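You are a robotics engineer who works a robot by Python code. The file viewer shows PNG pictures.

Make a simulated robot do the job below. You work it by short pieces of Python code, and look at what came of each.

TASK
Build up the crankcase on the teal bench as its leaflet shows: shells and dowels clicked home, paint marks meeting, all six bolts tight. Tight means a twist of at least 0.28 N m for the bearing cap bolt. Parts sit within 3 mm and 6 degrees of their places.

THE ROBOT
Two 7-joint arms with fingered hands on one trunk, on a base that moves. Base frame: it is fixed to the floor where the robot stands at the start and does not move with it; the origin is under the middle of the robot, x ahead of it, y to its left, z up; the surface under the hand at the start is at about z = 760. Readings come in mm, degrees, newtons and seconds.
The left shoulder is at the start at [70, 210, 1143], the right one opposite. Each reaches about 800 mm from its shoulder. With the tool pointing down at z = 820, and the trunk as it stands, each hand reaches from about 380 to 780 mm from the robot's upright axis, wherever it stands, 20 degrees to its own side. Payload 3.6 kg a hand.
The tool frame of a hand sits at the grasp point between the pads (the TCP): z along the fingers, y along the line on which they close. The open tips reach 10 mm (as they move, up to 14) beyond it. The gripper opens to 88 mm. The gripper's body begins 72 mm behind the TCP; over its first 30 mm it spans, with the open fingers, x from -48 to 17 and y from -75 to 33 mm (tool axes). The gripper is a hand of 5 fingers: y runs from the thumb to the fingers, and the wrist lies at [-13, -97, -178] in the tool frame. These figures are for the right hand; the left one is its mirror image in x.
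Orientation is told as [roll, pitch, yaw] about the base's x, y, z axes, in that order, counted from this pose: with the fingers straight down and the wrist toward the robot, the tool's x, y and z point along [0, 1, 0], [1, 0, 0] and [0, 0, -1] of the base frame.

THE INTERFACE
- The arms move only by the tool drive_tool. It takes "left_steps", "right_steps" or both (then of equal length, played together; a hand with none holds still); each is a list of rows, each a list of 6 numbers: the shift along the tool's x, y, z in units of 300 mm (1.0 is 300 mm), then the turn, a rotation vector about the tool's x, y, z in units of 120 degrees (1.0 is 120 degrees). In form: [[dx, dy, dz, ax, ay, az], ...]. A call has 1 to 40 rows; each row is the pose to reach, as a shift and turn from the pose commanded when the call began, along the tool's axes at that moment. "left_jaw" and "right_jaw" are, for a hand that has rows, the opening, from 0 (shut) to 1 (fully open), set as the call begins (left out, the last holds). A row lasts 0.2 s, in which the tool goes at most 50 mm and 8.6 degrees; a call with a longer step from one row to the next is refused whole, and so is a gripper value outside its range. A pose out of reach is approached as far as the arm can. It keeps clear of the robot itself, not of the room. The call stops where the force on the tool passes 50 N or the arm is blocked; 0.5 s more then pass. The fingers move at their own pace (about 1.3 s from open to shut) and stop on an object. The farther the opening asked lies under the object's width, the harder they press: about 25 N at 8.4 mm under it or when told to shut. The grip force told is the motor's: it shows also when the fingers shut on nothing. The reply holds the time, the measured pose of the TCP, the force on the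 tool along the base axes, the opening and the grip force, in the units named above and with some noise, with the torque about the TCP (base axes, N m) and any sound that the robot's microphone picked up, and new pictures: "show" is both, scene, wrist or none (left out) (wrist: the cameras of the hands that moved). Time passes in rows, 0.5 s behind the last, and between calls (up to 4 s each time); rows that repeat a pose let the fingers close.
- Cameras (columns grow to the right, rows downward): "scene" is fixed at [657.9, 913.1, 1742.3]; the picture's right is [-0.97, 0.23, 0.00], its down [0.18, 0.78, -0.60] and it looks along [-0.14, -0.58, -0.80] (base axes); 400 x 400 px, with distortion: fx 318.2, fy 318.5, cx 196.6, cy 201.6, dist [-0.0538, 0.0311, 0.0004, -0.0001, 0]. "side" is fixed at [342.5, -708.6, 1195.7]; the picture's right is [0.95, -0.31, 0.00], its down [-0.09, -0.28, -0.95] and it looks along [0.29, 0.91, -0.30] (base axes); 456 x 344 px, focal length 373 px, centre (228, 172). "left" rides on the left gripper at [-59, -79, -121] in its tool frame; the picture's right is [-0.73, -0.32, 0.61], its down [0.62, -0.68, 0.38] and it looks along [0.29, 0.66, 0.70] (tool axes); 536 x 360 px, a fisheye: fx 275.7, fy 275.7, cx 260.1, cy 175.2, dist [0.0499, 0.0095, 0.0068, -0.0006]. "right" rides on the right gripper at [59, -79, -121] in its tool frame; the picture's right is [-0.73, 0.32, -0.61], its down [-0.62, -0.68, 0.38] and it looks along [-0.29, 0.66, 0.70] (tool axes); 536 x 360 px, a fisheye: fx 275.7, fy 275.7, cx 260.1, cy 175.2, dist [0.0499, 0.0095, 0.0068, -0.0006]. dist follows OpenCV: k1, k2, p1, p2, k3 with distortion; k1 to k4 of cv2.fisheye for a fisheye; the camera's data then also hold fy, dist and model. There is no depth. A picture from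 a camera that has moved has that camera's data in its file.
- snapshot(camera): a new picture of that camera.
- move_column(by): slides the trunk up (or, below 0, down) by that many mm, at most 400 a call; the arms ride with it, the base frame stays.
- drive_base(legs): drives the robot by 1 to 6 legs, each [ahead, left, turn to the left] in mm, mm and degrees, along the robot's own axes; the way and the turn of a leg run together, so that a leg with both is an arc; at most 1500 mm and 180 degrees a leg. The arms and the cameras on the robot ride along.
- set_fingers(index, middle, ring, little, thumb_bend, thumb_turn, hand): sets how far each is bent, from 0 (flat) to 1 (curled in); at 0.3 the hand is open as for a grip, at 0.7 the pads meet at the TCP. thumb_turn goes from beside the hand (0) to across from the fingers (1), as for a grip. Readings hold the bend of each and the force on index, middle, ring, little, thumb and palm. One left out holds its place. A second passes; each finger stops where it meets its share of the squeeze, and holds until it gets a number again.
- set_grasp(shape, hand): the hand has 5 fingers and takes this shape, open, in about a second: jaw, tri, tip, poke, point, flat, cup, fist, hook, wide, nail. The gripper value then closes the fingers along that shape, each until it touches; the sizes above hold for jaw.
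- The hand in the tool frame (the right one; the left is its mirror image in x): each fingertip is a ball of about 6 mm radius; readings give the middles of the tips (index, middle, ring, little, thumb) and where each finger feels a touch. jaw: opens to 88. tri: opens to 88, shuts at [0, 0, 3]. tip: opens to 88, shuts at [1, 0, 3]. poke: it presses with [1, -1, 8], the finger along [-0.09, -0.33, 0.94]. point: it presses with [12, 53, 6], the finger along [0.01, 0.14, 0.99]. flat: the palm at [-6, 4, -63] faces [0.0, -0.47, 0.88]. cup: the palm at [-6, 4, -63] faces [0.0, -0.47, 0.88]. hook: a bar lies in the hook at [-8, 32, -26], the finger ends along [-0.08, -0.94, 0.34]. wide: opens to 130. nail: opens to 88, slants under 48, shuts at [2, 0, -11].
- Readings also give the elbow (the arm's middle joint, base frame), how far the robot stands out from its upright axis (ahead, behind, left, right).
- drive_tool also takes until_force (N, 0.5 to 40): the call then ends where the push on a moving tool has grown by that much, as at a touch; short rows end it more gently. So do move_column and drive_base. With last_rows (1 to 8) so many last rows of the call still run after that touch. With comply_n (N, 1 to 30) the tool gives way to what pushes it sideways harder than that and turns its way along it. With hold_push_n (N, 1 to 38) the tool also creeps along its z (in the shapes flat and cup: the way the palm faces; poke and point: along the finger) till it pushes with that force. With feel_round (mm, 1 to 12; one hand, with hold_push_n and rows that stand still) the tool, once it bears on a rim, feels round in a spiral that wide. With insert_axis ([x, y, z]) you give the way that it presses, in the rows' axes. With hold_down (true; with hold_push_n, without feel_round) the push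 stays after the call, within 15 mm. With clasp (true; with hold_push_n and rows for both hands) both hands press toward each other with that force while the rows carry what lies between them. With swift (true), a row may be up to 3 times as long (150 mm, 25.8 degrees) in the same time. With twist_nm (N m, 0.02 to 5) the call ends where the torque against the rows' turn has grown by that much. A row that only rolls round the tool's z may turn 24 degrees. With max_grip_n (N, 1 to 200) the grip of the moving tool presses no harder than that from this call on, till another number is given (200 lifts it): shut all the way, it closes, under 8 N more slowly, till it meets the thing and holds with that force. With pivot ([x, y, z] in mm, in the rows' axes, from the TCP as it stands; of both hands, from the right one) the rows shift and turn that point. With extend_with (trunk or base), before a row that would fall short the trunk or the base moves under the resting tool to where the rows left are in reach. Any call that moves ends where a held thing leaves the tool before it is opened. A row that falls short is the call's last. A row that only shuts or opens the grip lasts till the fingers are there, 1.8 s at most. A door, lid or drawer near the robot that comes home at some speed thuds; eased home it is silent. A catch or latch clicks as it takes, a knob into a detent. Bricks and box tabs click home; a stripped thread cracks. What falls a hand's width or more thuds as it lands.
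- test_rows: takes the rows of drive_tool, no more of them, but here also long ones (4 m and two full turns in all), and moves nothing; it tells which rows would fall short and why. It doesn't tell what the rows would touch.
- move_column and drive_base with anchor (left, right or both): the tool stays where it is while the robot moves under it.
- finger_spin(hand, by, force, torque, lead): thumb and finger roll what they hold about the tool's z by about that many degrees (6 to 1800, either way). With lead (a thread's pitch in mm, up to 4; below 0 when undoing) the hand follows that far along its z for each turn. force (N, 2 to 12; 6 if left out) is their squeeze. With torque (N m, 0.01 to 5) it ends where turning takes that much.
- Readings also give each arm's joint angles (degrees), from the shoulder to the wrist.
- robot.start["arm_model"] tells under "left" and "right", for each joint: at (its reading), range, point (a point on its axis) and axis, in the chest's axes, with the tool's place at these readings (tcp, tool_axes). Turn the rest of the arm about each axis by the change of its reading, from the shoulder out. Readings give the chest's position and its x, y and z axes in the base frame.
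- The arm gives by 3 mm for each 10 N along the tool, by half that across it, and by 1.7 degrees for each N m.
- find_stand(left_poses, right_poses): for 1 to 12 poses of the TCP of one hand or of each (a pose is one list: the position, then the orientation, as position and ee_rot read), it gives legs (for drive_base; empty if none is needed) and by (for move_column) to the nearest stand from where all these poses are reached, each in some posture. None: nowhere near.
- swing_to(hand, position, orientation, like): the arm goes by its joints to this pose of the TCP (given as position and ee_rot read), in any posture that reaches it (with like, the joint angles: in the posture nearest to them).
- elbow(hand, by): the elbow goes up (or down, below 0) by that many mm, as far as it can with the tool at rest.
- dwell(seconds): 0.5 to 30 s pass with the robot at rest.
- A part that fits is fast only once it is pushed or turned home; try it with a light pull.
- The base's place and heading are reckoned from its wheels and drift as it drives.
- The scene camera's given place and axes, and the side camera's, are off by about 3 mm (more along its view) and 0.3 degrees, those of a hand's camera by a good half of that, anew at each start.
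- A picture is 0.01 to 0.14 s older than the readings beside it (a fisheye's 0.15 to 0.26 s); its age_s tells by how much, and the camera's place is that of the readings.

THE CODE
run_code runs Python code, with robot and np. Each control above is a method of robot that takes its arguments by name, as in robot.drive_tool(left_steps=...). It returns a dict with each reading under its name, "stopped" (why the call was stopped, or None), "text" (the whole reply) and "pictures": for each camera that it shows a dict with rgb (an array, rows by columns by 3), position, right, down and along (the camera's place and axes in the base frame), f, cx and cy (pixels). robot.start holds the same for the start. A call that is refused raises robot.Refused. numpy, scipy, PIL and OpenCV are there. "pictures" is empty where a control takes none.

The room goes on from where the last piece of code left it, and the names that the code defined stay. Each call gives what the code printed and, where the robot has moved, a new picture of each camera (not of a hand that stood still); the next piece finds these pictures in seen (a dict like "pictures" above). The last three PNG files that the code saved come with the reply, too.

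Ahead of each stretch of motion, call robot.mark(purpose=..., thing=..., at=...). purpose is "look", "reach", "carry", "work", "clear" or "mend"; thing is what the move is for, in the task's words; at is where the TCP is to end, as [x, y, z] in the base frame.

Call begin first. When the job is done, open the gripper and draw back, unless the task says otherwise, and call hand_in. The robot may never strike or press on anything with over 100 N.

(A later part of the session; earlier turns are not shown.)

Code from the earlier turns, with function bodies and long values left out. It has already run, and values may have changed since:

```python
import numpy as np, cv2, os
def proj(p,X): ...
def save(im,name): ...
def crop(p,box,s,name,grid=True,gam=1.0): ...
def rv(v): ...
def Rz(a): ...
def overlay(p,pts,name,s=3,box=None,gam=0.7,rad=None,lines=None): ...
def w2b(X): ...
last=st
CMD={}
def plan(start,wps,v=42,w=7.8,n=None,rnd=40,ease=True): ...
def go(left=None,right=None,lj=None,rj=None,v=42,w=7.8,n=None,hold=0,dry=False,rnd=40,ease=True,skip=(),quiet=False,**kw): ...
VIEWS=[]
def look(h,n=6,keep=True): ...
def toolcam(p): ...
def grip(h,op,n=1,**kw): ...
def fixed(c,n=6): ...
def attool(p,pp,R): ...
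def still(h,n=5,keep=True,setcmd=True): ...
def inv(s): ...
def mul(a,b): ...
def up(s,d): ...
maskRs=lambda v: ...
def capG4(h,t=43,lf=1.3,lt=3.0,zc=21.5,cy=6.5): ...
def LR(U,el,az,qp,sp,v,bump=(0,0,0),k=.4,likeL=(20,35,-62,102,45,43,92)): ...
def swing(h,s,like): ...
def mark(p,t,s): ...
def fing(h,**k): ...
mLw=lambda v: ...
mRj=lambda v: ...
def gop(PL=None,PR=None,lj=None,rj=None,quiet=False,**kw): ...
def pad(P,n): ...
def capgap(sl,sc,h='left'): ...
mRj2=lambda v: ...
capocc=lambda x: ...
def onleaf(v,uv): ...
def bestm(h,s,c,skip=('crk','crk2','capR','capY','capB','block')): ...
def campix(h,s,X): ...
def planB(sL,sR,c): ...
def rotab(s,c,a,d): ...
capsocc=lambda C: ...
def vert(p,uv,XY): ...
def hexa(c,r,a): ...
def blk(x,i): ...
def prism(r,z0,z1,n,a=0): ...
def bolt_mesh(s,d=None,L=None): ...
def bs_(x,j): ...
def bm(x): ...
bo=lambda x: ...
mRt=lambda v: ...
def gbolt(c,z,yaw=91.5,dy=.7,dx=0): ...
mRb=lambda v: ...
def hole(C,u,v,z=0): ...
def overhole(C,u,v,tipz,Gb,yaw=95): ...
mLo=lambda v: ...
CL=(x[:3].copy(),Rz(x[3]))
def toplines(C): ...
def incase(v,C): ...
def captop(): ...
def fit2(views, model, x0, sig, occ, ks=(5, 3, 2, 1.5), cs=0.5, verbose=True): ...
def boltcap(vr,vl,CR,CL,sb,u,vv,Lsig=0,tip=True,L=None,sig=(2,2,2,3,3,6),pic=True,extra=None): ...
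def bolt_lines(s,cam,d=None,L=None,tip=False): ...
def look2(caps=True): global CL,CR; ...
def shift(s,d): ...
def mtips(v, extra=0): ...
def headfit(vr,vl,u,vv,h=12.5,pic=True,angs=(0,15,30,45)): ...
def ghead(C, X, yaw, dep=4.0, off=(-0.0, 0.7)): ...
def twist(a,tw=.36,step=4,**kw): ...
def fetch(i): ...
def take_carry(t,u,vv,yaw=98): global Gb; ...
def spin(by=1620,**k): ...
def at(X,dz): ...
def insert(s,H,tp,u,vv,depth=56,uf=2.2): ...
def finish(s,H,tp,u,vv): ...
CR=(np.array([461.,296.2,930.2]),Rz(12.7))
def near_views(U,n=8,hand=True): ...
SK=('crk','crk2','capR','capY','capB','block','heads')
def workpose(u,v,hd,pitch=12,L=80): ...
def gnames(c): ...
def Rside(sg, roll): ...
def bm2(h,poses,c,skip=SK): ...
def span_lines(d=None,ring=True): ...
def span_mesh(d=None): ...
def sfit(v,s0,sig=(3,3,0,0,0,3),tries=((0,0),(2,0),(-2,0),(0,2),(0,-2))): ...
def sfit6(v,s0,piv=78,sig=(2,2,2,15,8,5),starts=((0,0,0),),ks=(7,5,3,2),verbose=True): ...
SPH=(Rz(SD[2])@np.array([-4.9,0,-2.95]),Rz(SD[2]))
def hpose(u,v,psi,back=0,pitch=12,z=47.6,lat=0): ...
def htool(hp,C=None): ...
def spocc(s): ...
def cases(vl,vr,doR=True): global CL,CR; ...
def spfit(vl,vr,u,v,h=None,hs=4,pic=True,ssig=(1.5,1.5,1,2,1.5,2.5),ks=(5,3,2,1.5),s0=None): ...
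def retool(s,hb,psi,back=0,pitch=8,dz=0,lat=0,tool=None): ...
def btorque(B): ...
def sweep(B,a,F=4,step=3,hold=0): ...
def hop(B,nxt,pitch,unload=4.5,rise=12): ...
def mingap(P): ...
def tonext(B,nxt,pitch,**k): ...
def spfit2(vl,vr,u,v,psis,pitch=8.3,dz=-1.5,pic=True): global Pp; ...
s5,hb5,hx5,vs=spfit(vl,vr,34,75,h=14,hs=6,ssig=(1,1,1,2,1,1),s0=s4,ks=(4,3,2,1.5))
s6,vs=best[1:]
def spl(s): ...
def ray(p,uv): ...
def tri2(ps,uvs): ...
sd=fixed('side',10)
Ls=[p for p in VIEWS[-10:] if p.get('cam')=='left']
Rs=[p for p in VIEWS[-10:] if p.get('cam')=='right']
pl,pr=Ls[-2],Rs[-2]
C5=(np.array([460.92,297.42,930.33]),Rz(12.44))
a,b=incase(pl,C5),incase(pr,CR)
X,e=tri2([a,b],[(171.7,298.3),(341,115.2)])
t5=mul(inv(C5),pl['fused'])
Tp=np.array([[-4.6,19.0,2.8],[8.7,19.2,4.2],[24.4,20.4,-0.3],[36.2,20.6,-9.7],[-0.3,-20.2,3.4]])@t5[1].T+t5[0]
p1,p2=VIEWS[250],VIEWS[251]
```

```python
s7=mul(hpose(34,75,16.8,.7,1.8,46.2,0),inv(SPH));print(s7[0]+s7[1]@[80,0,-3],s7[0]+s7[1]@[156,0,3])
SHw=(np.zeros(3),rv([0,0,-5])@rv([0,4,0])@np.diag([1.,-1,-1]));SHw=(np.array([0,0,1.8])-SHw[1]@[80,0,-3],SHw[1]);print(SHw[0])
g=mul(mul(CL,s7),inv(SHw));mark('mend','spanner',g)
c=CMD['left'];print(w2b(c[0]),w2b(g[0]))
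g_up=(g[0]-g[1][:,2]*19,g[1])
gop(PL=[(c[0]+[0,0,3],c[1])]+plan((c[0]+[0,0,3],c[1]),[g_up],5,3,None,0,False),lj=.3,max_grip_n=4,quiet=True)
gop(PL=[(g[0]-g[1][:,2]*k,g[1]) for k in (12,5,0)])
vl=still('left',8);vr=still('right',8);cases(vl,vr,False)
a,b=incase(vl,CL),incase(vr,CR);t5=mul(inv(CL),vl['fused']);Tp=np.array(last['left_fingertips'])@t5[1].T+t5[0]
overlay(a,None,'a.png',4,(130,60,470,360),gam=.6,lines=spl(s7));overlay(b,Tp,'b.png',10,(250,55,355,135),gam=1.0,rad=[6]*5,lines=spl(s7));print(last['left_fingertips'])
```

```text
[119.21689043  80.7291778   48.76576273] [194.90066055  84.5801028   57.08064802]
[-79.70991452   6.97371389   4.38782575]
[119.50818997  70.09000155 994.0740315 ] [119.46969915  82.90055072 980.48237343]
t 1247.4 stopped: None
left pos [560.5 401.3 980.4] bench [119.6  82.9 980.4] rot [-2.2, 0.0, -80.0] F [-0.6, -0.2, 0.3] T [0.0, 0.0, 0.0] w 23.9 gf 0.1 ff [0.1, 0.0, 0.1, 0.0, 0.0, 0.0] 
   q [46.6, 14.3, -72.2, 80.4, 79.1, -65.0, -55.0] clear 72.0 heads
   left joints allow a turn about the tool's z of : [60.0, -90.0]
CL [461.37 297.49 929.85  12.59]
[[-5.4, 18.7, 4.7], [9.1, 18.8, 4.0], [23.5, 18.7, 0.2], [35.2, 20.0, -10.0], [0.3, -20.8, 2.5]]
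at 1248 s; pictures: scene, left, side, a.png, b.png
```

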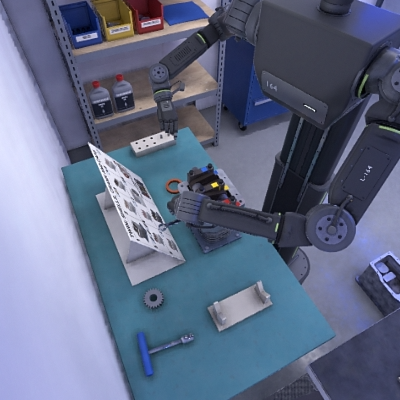

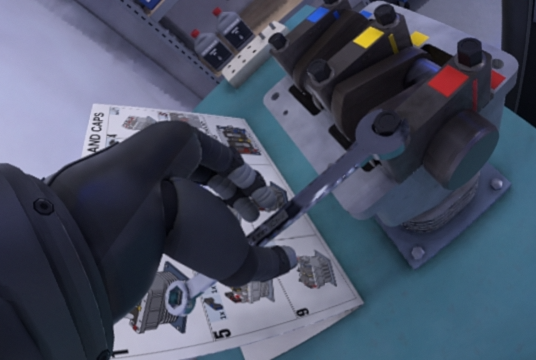

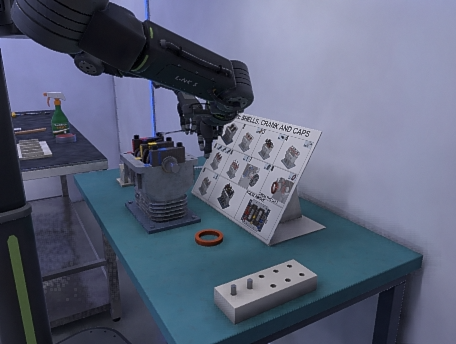

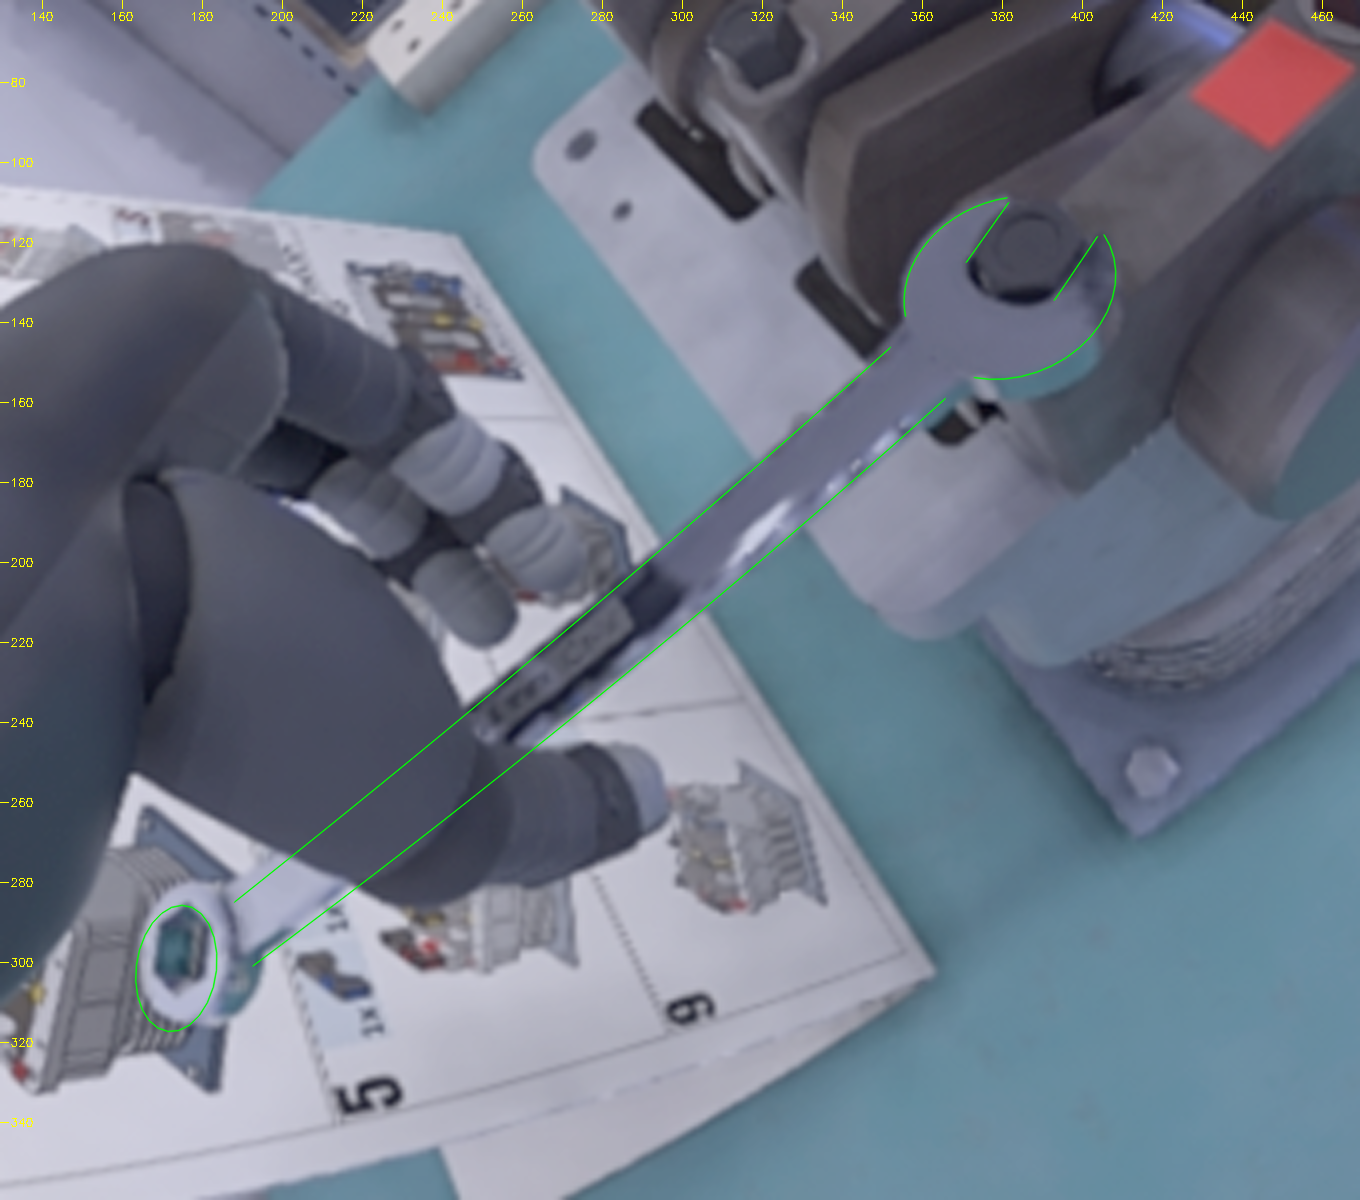

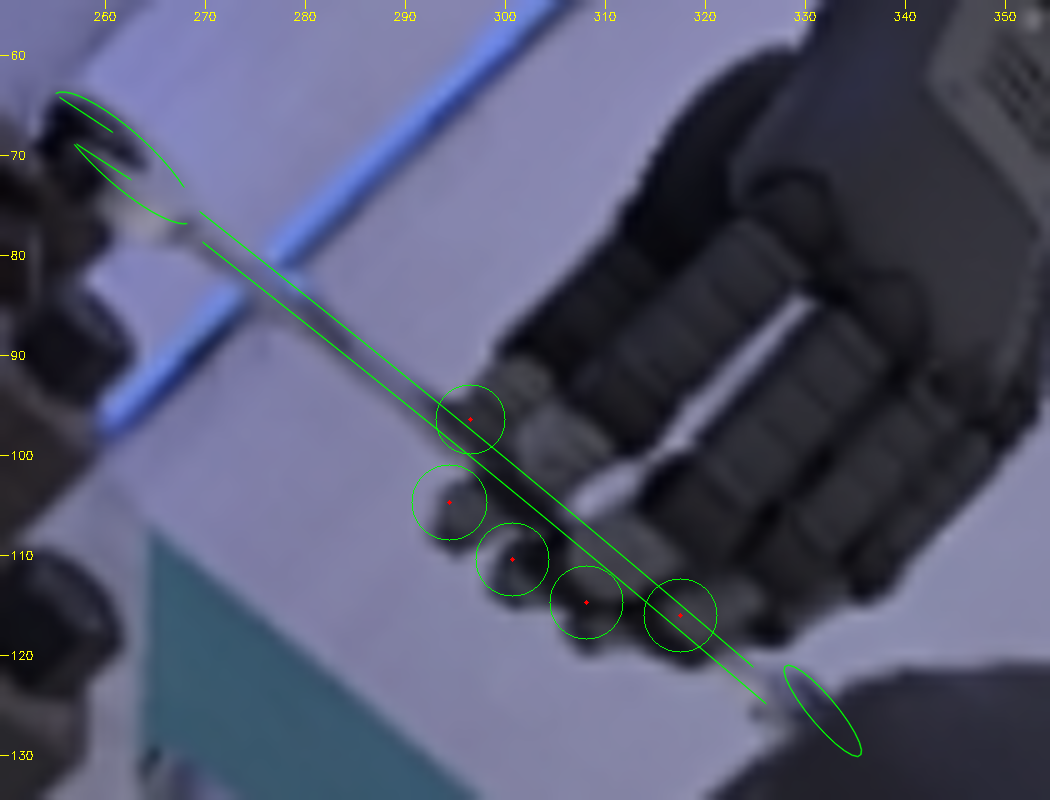

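```python
r=grip('left',0,n=2,max_grip_n=4)
v1=look('left',4,False);crop(v1,(130,60,470,360),4,'a.png',gam=.6);
```

```text
t 1249.5 stopped: None
left pos [560.6 401.3 980.4] bench [119.7  82.8 980.4] rot [-2.1, 0.0, -80.0] F [1.0, 1.2, -0.2] T [0.03, 0.01, 0.02] w 0.2 gf 4.3 ff [0.1, 0.0, 0.0, 0.0, 0.1, 0.0] 
   q [46.7, 14.3, -72.2, 80.4, 79.1, -65.0, -55.0] clear 72.0 heads
   tips [[-5.1, 4.1, 3.8], [9.9, 2.4, 2.6], [24.4, 2.9, 0.3], [36.1, 4.6, -10.7], [0.6, -3.9, 2.2]] bend [0.7, 0.71, 0.71, 0.71, 0.7, 1.0]
   left_mean force : [-0.19, 0.12, -0.27]
   right_mean force : [0.01, -0.11, 0.08]
   left joints allow a turn about the tool's z of : [60.0, -90.0]
at 1250 s; pictures: scene, left, side, a.png
```

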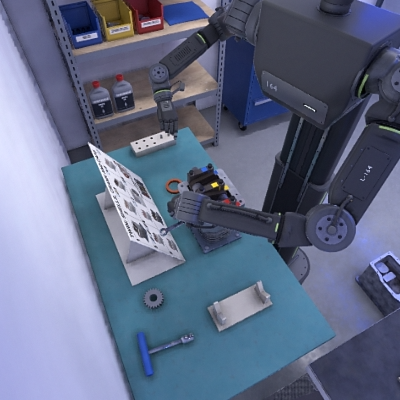

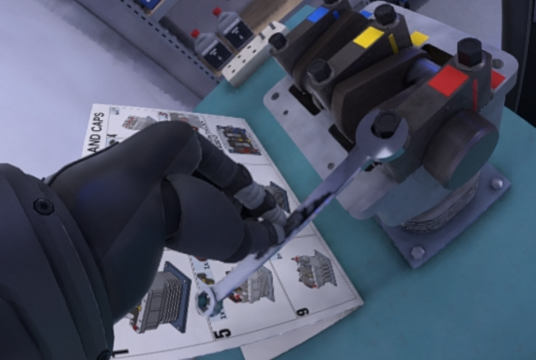

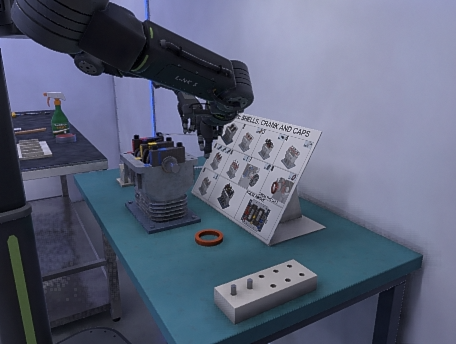

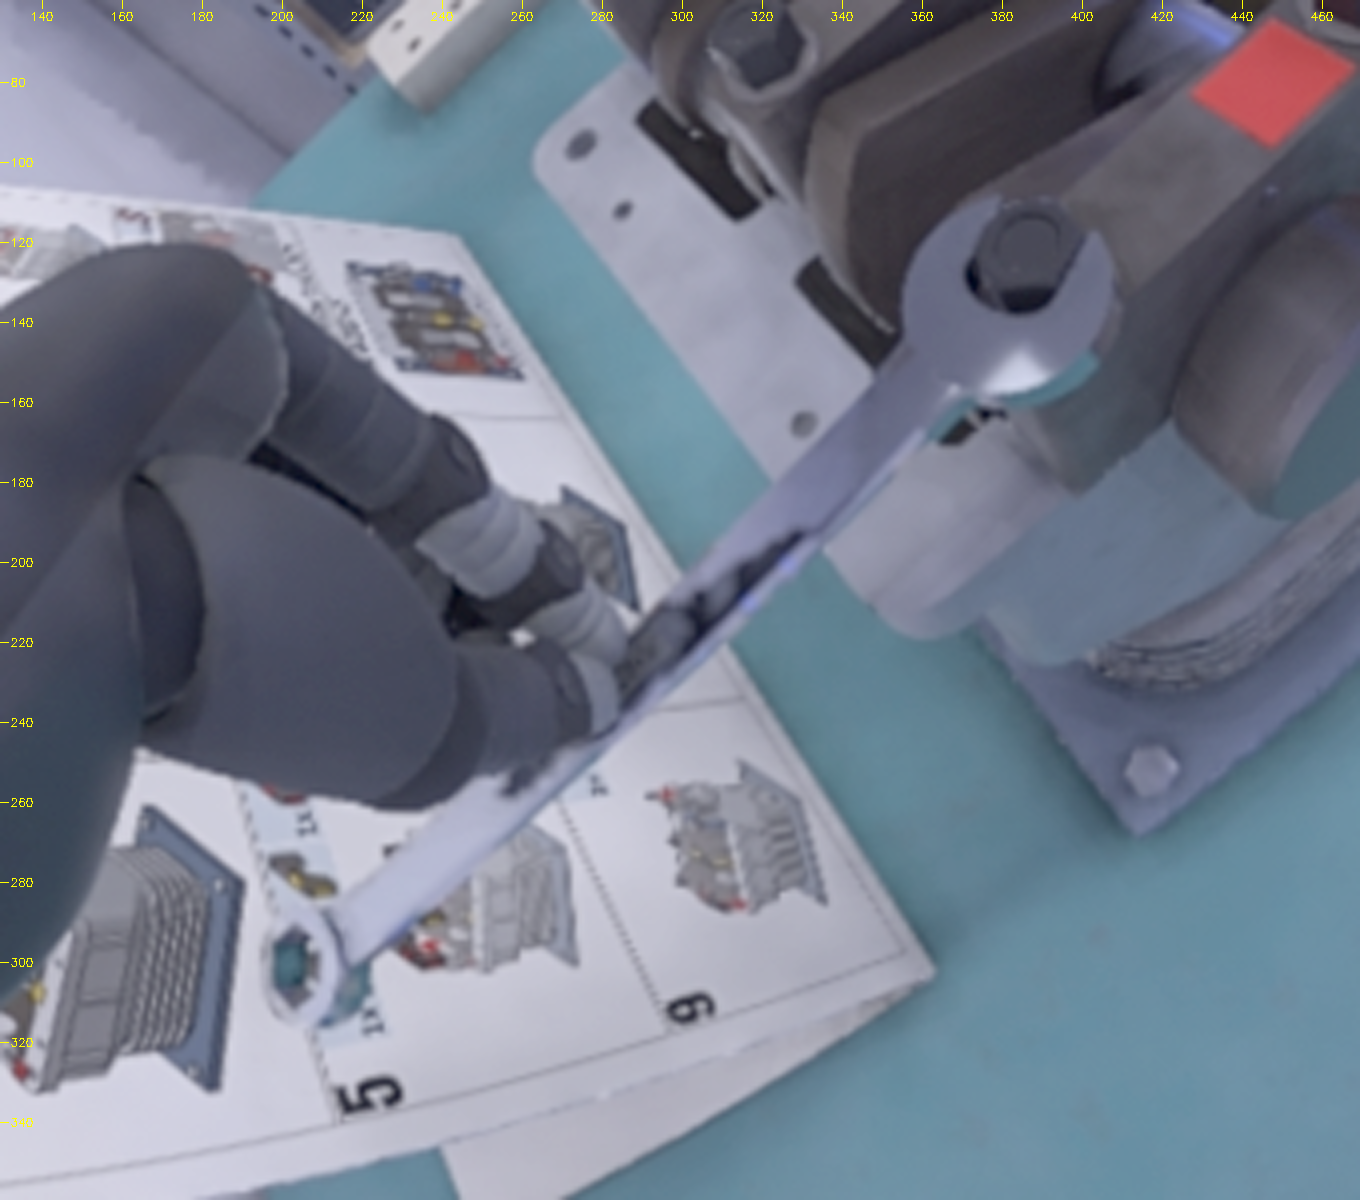

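```python
vl=still('left',8);vr=still('right',8);cases(vl,vr,False)
a,b=incase(vl,CL),incase(vr,CR)
crop(b,(250,55,350,140),12,'b.png',gam=1.3);crop(a,(175,270,245,330),12,'c.png',gam=.8)
s8=mul(hpose(34,75,16.8,.9,-7,46.2,0),inv(SPH))
overlay(a,None,'a.png',4,(130,60,470,360),gam=.6,lines=spl(s8))
# slant of the index's last link, from the picture of the good grip
tc=toolcam(VIEWS[250])
for nm,uv,x in (('DIP',(259,192),-5),('tip',(271,210),-5),('PIP',(236,168),-5),('thumb IP',(268,243),0),('thumb tip',(282,238),0)):
    d=ray(tc,np.array(uv,float));print(nm,(tc['position']+d*(x-tc['position'][0])/d[0]).round(1))
print(tc['position'],proj(tc,np.array([[-5,9.9,3.3],[-5,18,-12],[-5,22,-10],[0,-9.7,2.7]])))
```

```text
CL [461.61 297.67 929.88  12.48]
DIP [-5.  20.8 -5.4]
tip [-5.   8.8 -0.5]
PIP [ -5.   32.6 -20.9]
thumb IP [  0.  -13.2  -9.8]
thumb tip [ 0.  -5.2  8.4]
[ -58.5  -79.  -120.8] [[274.12357992 210.4757067 ]
 [253.46271481 191.60803048]
 [253.50681791 187.81652606]
 [279.28975464 242.40169814]]
at 1250 s; pictures: scene, side, b.png, c.png, a.png
```

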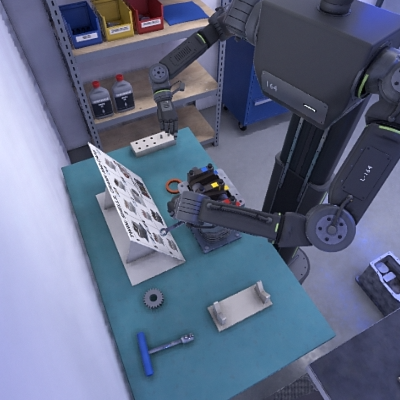

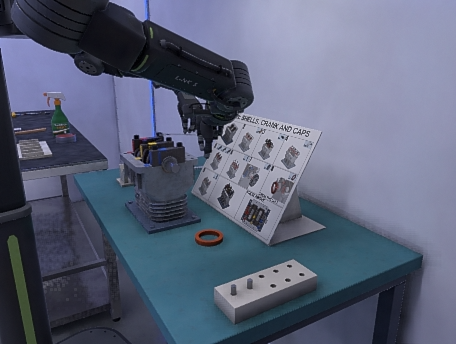

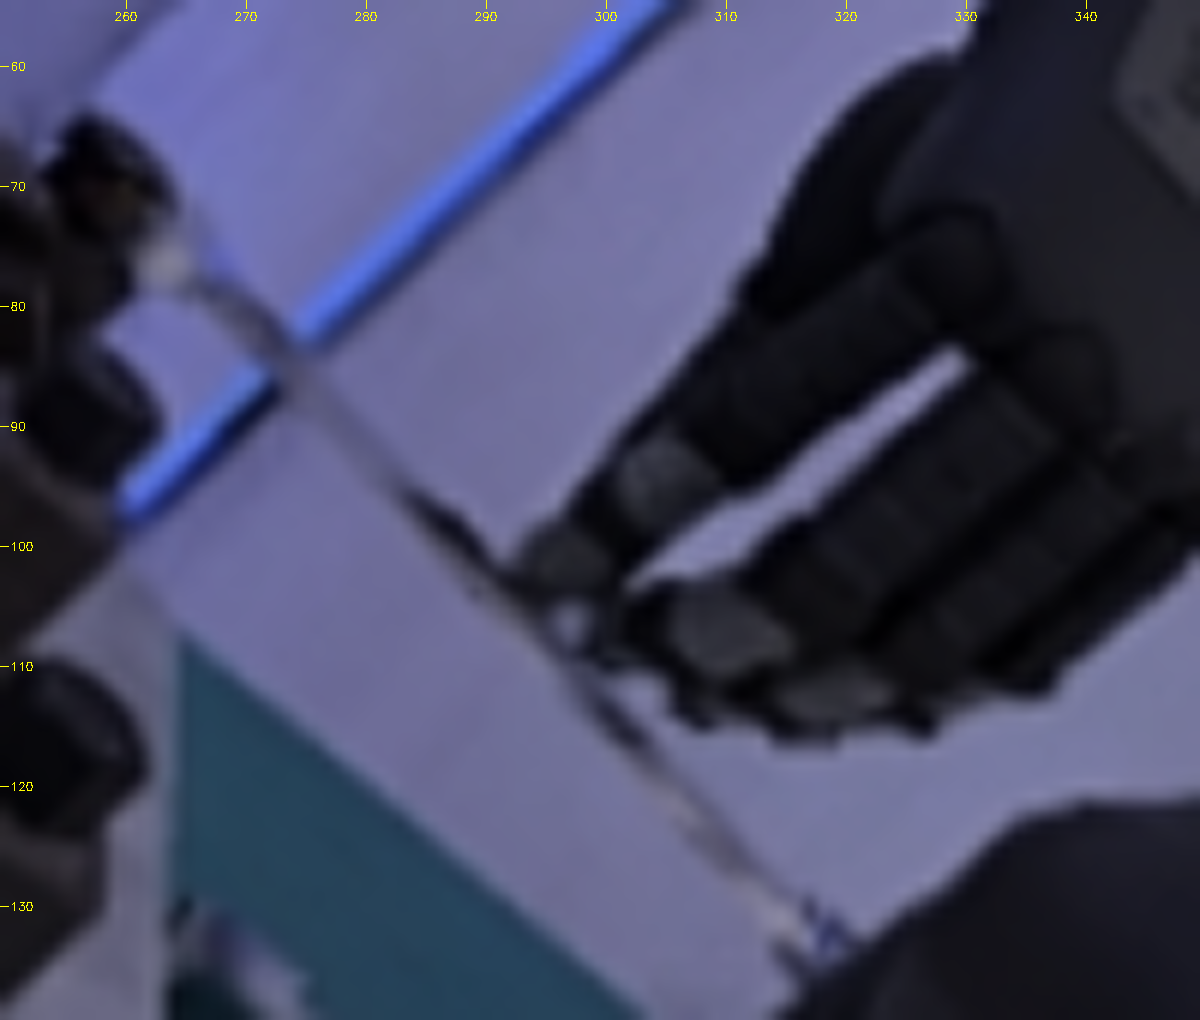

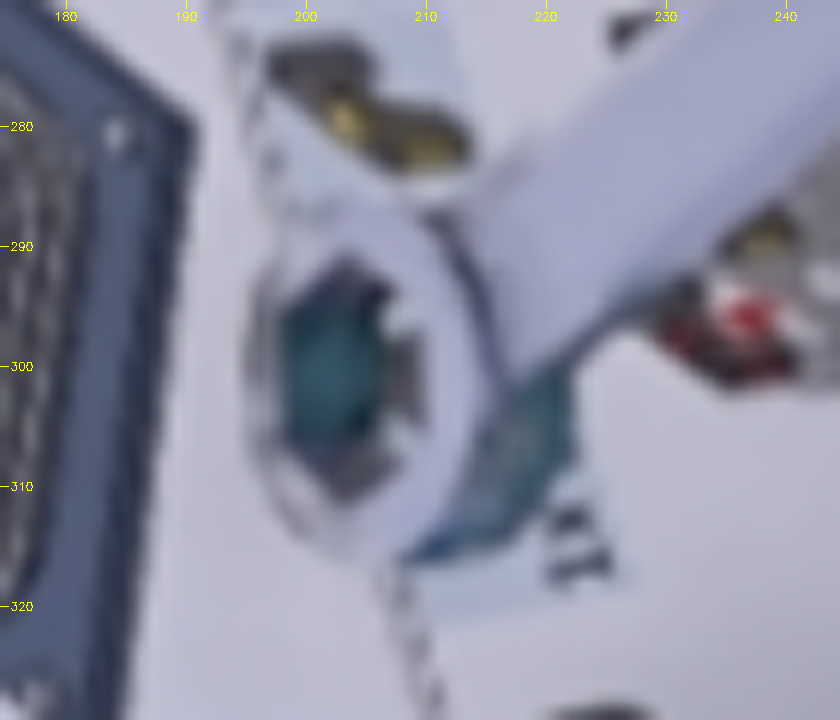

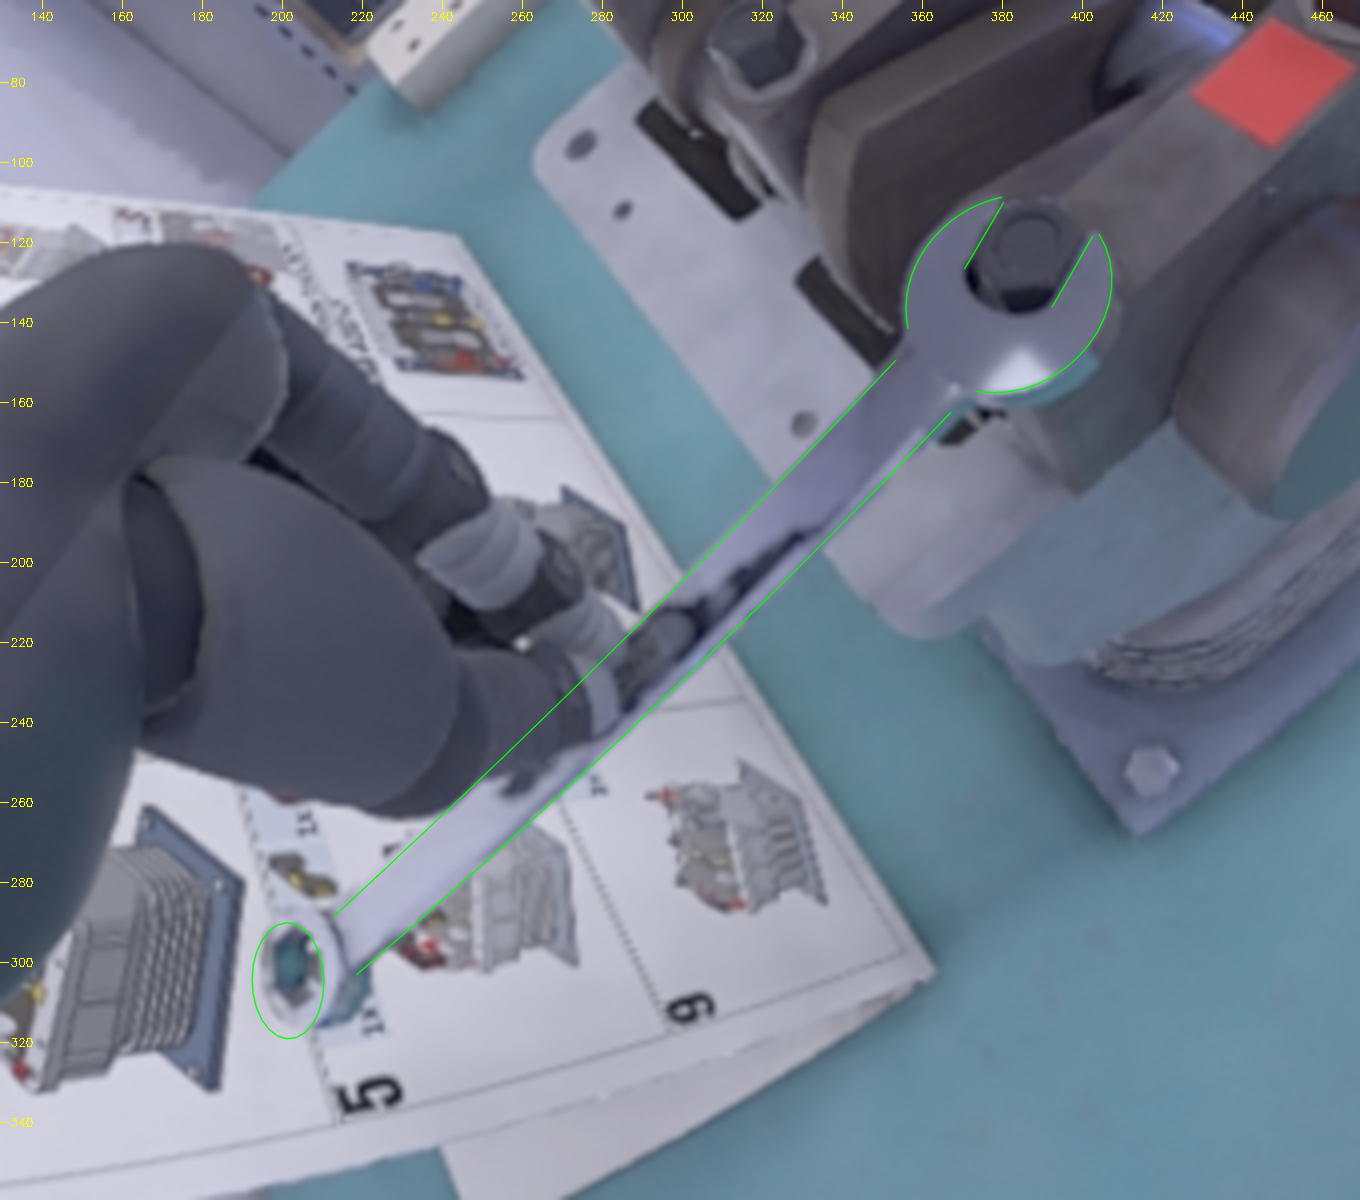

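```python
def shw(beta,zmid,yaw=-6,y=0,x=80):
    R=rv([0,0,yaw])@rv([0,beta,0])@np.diag([1.,-1,-1]);return (np.array([0,y,zmid])-R@[x,0,-3],R)
g=mul(mul(CL,s8),inv(shw(0,-14,-7,1.5)));mark('mend','spanner',g)
c=CMD['left'];print(w2b(c[0]),w2b(g[0]))
gt=(g[0]-g[1][:,2]*33,g[1])
go(left=[up(c,6),gt,g],v=8,w=4,rnd=0,dry=True,skip=SK)
Tp=np.array([[-5,22,4],[9,22,4],[23,22,0],[0,-23,3]])@g[1].T+g[0];print(((Tp-CL[0])@CL[1]).round(1),w2b(gt[0]))
```

```text
[120.24920461  83.14953934 980.39069131] [117.99670314  84.67066835 951.90105587]
left 8 {'worst': (54, 'case', 7), 'jm': 12, 'err': np.float64(0.1), 'q': array([ 45.,  11., -71.,  70.,  85., -67., -64.])}
every row is in reach
left fingertips at the last pose, as now bent (base frame): [[554.0, 398.0, 948.0], [568.0, 402.0, 948.0], [583.0, 403.0, 949.0], [596.0, 404.0, 958.0], [558.0, 406.0, 950.0]]
[[110.4  59.9  19.6]
 [124.3  58.9  18. ]
 [138.6  58.   20.4]
 [118.5 104.4  18. ]] [121.84491779  85.8390951  984.65507887]
at 1250 s; pictures: scene, side
```

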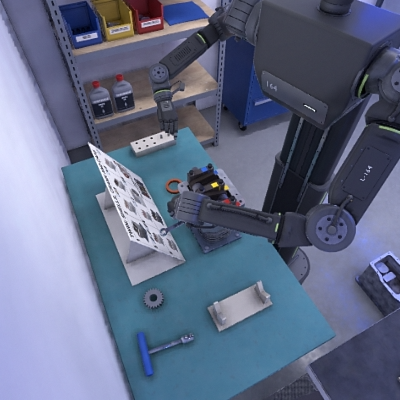

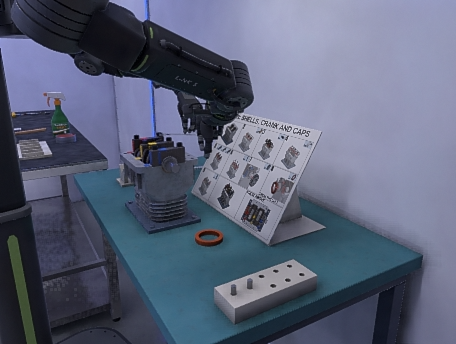

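```python
gop(PL=[up(c,5)],quiet=True)
gop(PL=plan(CMD['left'],[gt],8,3,None,0,False)+[gt],lj=.36,quiet=True)
gop(PL=[(g[0]-g[1][:,2]*k,g[1]) for k in (26,17,9,3,0)])
vl=still('left',8);vr=still('right',8);cases(vl,vr,False)
a,b=incase(vl,CL),incase(vr,CR);t5=mul(inv(CL),vl['fused']);Tp=np.array(last['left_fingertips'])@t5[1].T+t5[0]
overlay(a,None,'a.png',4,(100,60,470,360),gam=.6,lines=spl(s8));overlay(b,Tp,'b.png',10,(240,55,345,150),gam=1.0,rad=[6]*5,lines=spl(s8));print(last['left_fingertips'])
n_=mul(inv(t5),s8);print(n_[0]+n_[1]@[80,0,-3],n_[0]+n_[1]@[116,0,-3])
```

```text
t 1253.2 stopped: None
left pos [558.8 403.  951.7] bench [118.3  84.9 951.7] rot [-6.5, -2.5, -81.0] F [-0.3, -0.1, 0.1] T [0.0, 0.0, 0.02] w 31.1 gf 0.0 ff [0.1, 0.0, 0.1, 0.1, 0.1, 0.0] 
   q [44.6, 11.3, -70.9, 70.6, 84.3, -66.4, -63.5] clear 53.0 case
   left joints allow a turn about the tool's z of : [40.0, -100.0]
CL [461.58 298.42 930.19  12.3 ]
[[-5.4, 22.6, 2.8], [9.5, 22.2, 3.2], [23.2, 22.1, 0.9], [35.5, 23.5, -10.4], [0.3, -22.8, 3.1]]
[  0.56856228   1.50881886 -14.27923579] [ 36.33495435  -2.58571382 -14.27837987]
at 1254 s; pictures: scene, left, side, a.png, b.png
```

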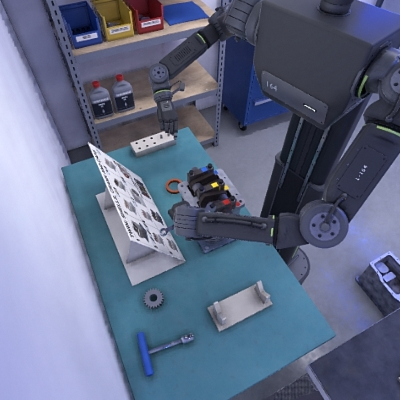

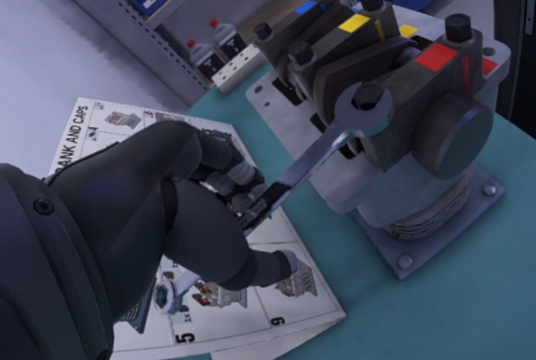

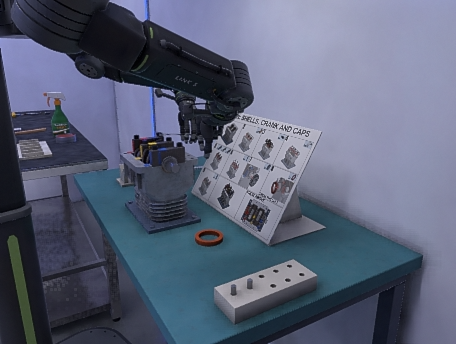

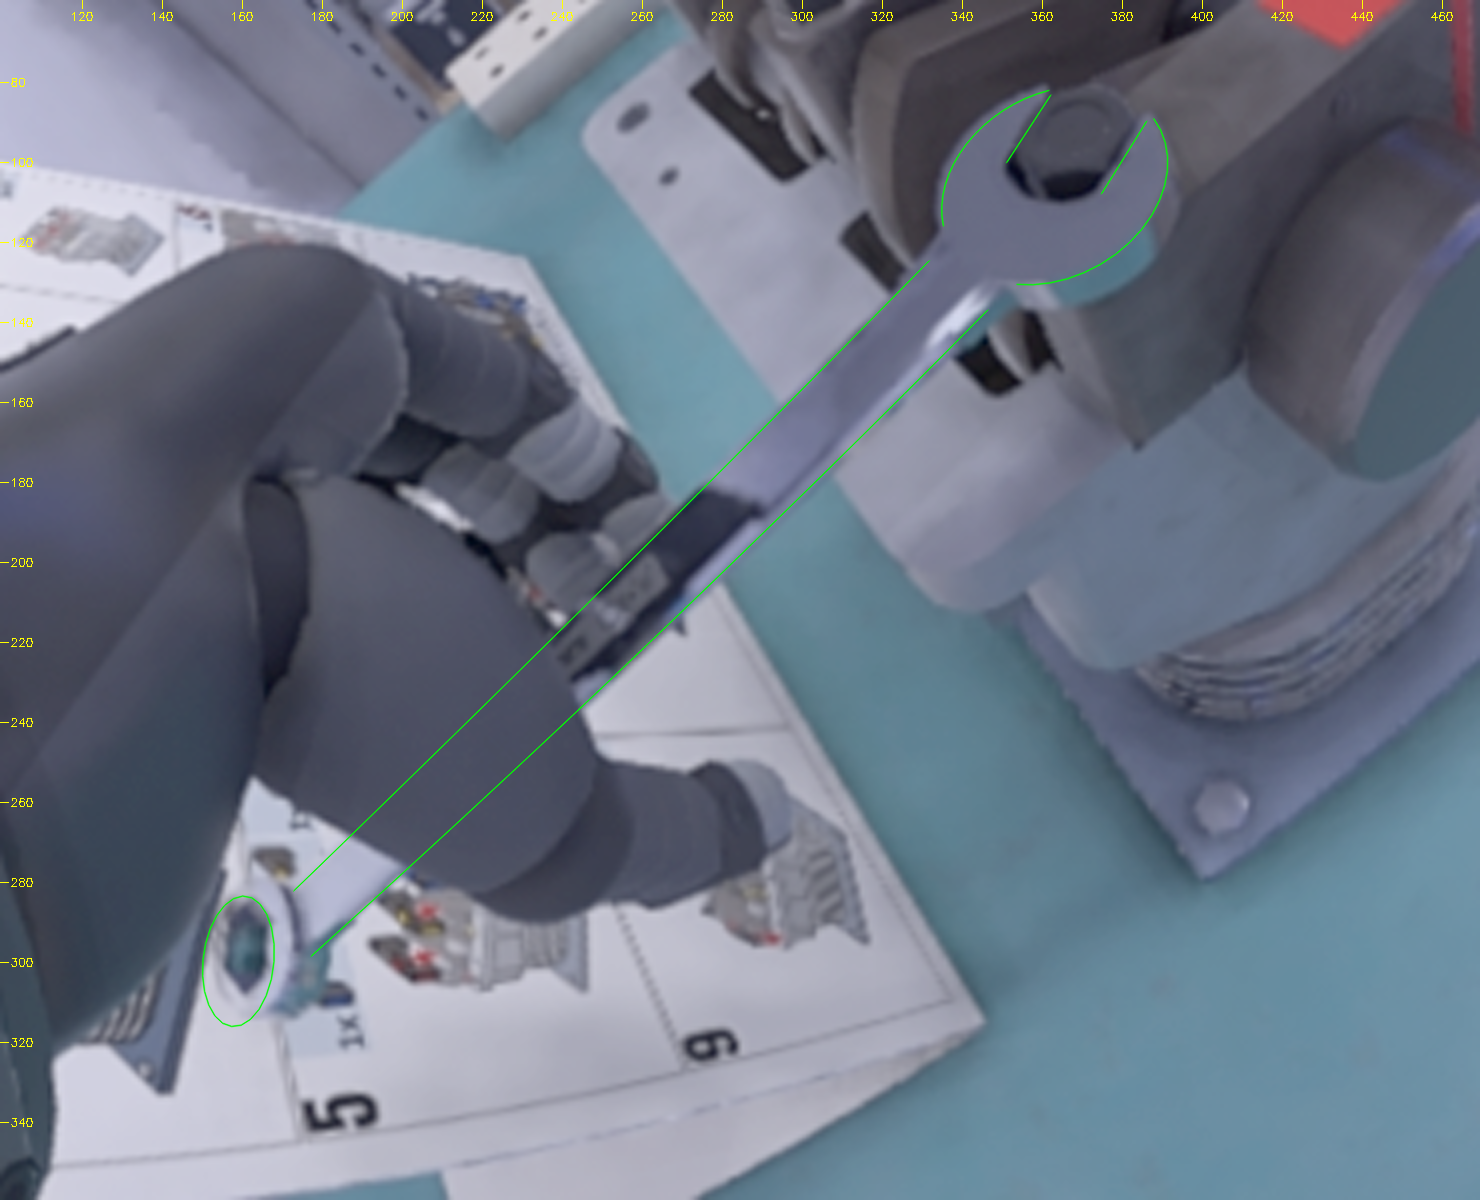

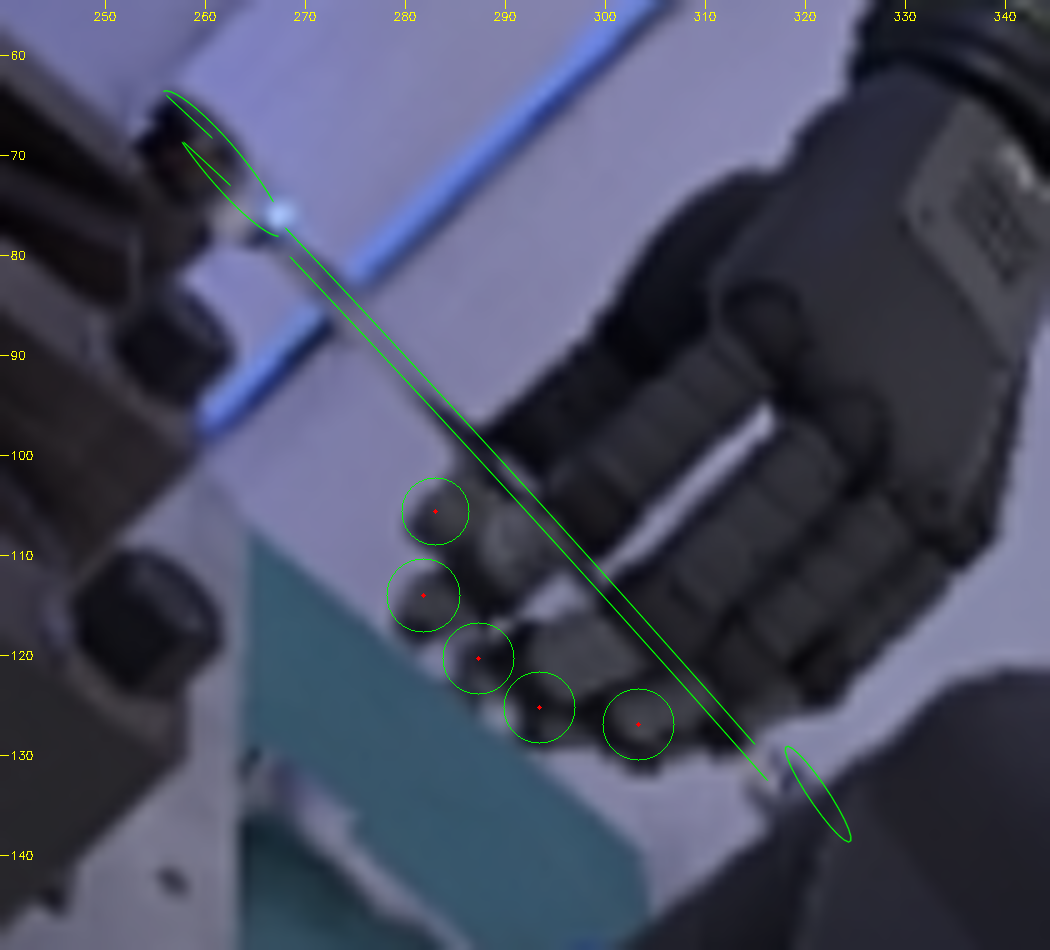

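```python
r=grip('left',.06,n=2,max_grip_n=9)
v1=look('left',4,False);overlay(incase(attool(v1,*vl['fused']),CL),None,'a.png',4,(100,60,470,360),gam=.6,lines=spl(s8));
```

```text
t 1255.5 stopped: None
left pos [558.9 403.  951.8] bench [118.4  84.9 951.8] rot [-6.5, -2.5, -81.0] F [-0.3, 0.3, -0.2] T [-0.02, -0.02, -0.01] w 5.7 gf 0.1 ff [0.1, 0.0, 0.0, 0.1, 0.0, 0.1] 
   q [44.6, 11.3, -70.9, 70.6, 84.3, -66.4, -63.5] clear 53.0 case
   tips [[-5.3, 8.1, 3.6], [9.1, 9.3, 3.4], [22.8, 8.8, 0.3], [35.7, 11.0, -10.1], [0.1, -10.0, 4.1]] bend [0.68, 0.68, 0.68, 0.67, 0.68, 1.0]
   left_mean force : [-0.08, -0.21, -0.06]
   right_mean force : [0.13, -0.13, -0.23]
   left joints allow a turn about the tool's z of : [40.0, -100.0]
at 1255 s; pictures: scene, left, side, a.png
```

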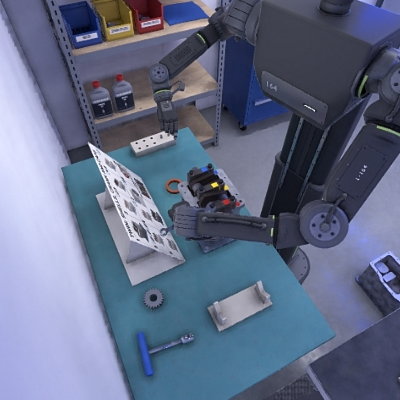

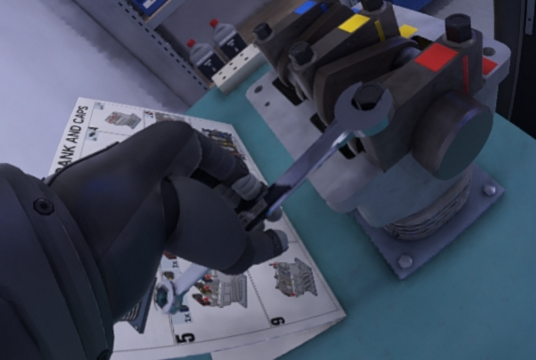

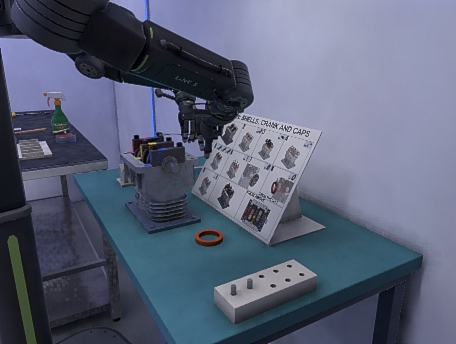

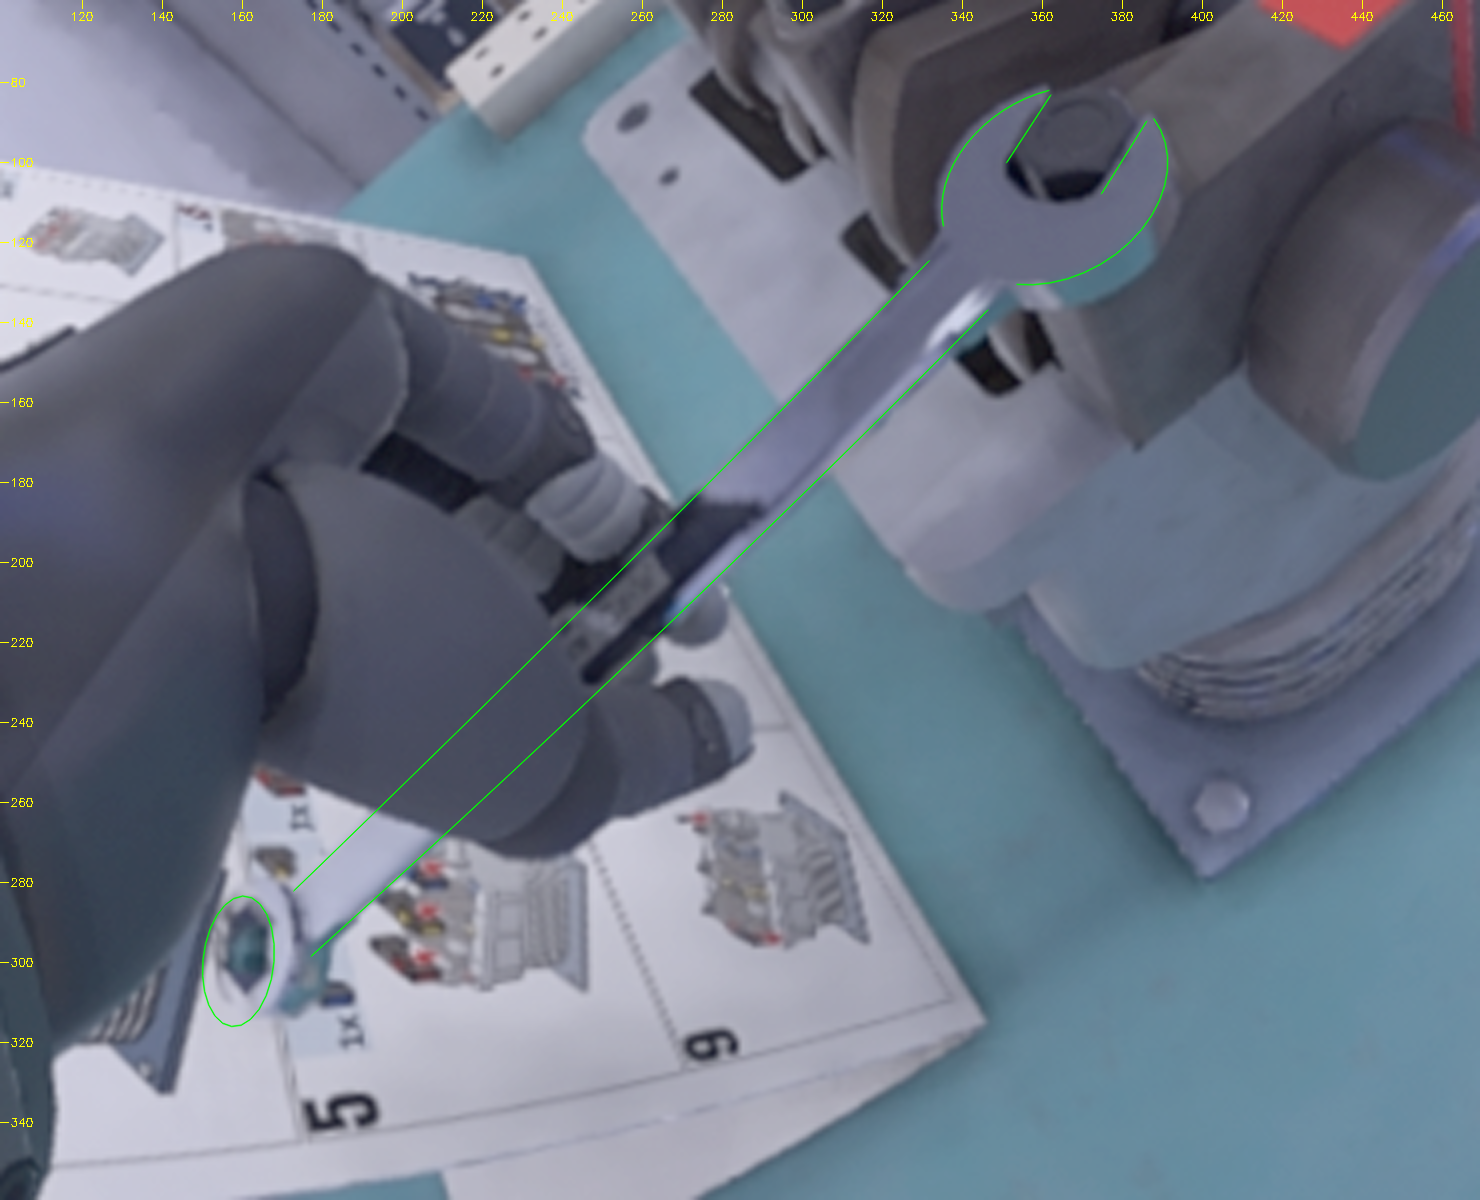

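```python
def spat(pitch,psi=16.8,bk=.3): return mul(hpose(34,75,psi,bk,pitch,46.2,0),inv(SPH))
g=mul(mul(CL,spat(0)),inv(shw(6,-6.2,-7,0.5)));mark('mend','spanner',g)
gop(PL=plan(CMD['left'],[g],3.5,3,None,0,False)+[g,g],until_force=4)
print(last['left_fingertips'])
vl=still('left',8);vr=still('right',8);cases(vl,vr,False);print(last['left_mean force'],last.get('left_touch'),last['left_finger forces'])
a,b=incase(vl,CL),incase(vr,CR);t5=mul(inv(CL),vl['fused']);Tp=np.array(last['left_fingertips'])@t5[1].T+t5[0]
overlay(a,None,'a.png',4,(100,60,470,360),gam=.6,lines=spl(spat(0)));overlay(b,Tp,'b.png',10,(240,55,345,150),gam=1.0,rad=[6]*5,lines=spl(spat(0)));
```

```text
t 1257.2 stopped: None
left pos [560.3 401.9 968.8] bench [119.6  83.5 968.8] rot [-6.0, -0.6, -82.0] F [0.3, 0.3, -1.6] T [0.02, -0.02, 0.02] w 6.4 gf 0.0 ff [0.9, 0.0, 0.0, 0.0, 1.1, 0.0] 
   q [46.5, 11.6, -71.4, 73.7, 82.8, -68.2, -60.1] clear 68.0 case
   left_mean force : [-0.35, 0.3, -0.65]
   left_touch : [[-6.1, 6.8, -2.6], None, None, None, [0.6, -5.6, -1.9]]
   right_mean force : [-0.11, -0.19, -0.14]
   left joints allow a turn about the tool's z of : [50.0, -90.0]
[[-4.5, 8.8, 4.1], [9.1, 9.3, 3.4], [22.8, 8.8, 0.3], [35.7, 11.0, -10.1], [-0.2, -10.2, 1.3]]
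CL [461.78 297.58 929.83  12.51]
[0.13, 0.11, -1.24] [[-6.4, 6.9, -2.4], None, None, None, [0.3, -6.2, -1.9]] [1.6, 0.1, 0.1, 0.0, 1.4, 0.0]
at 1258 s; pictures: scene, left, side, a.png, b.png
```

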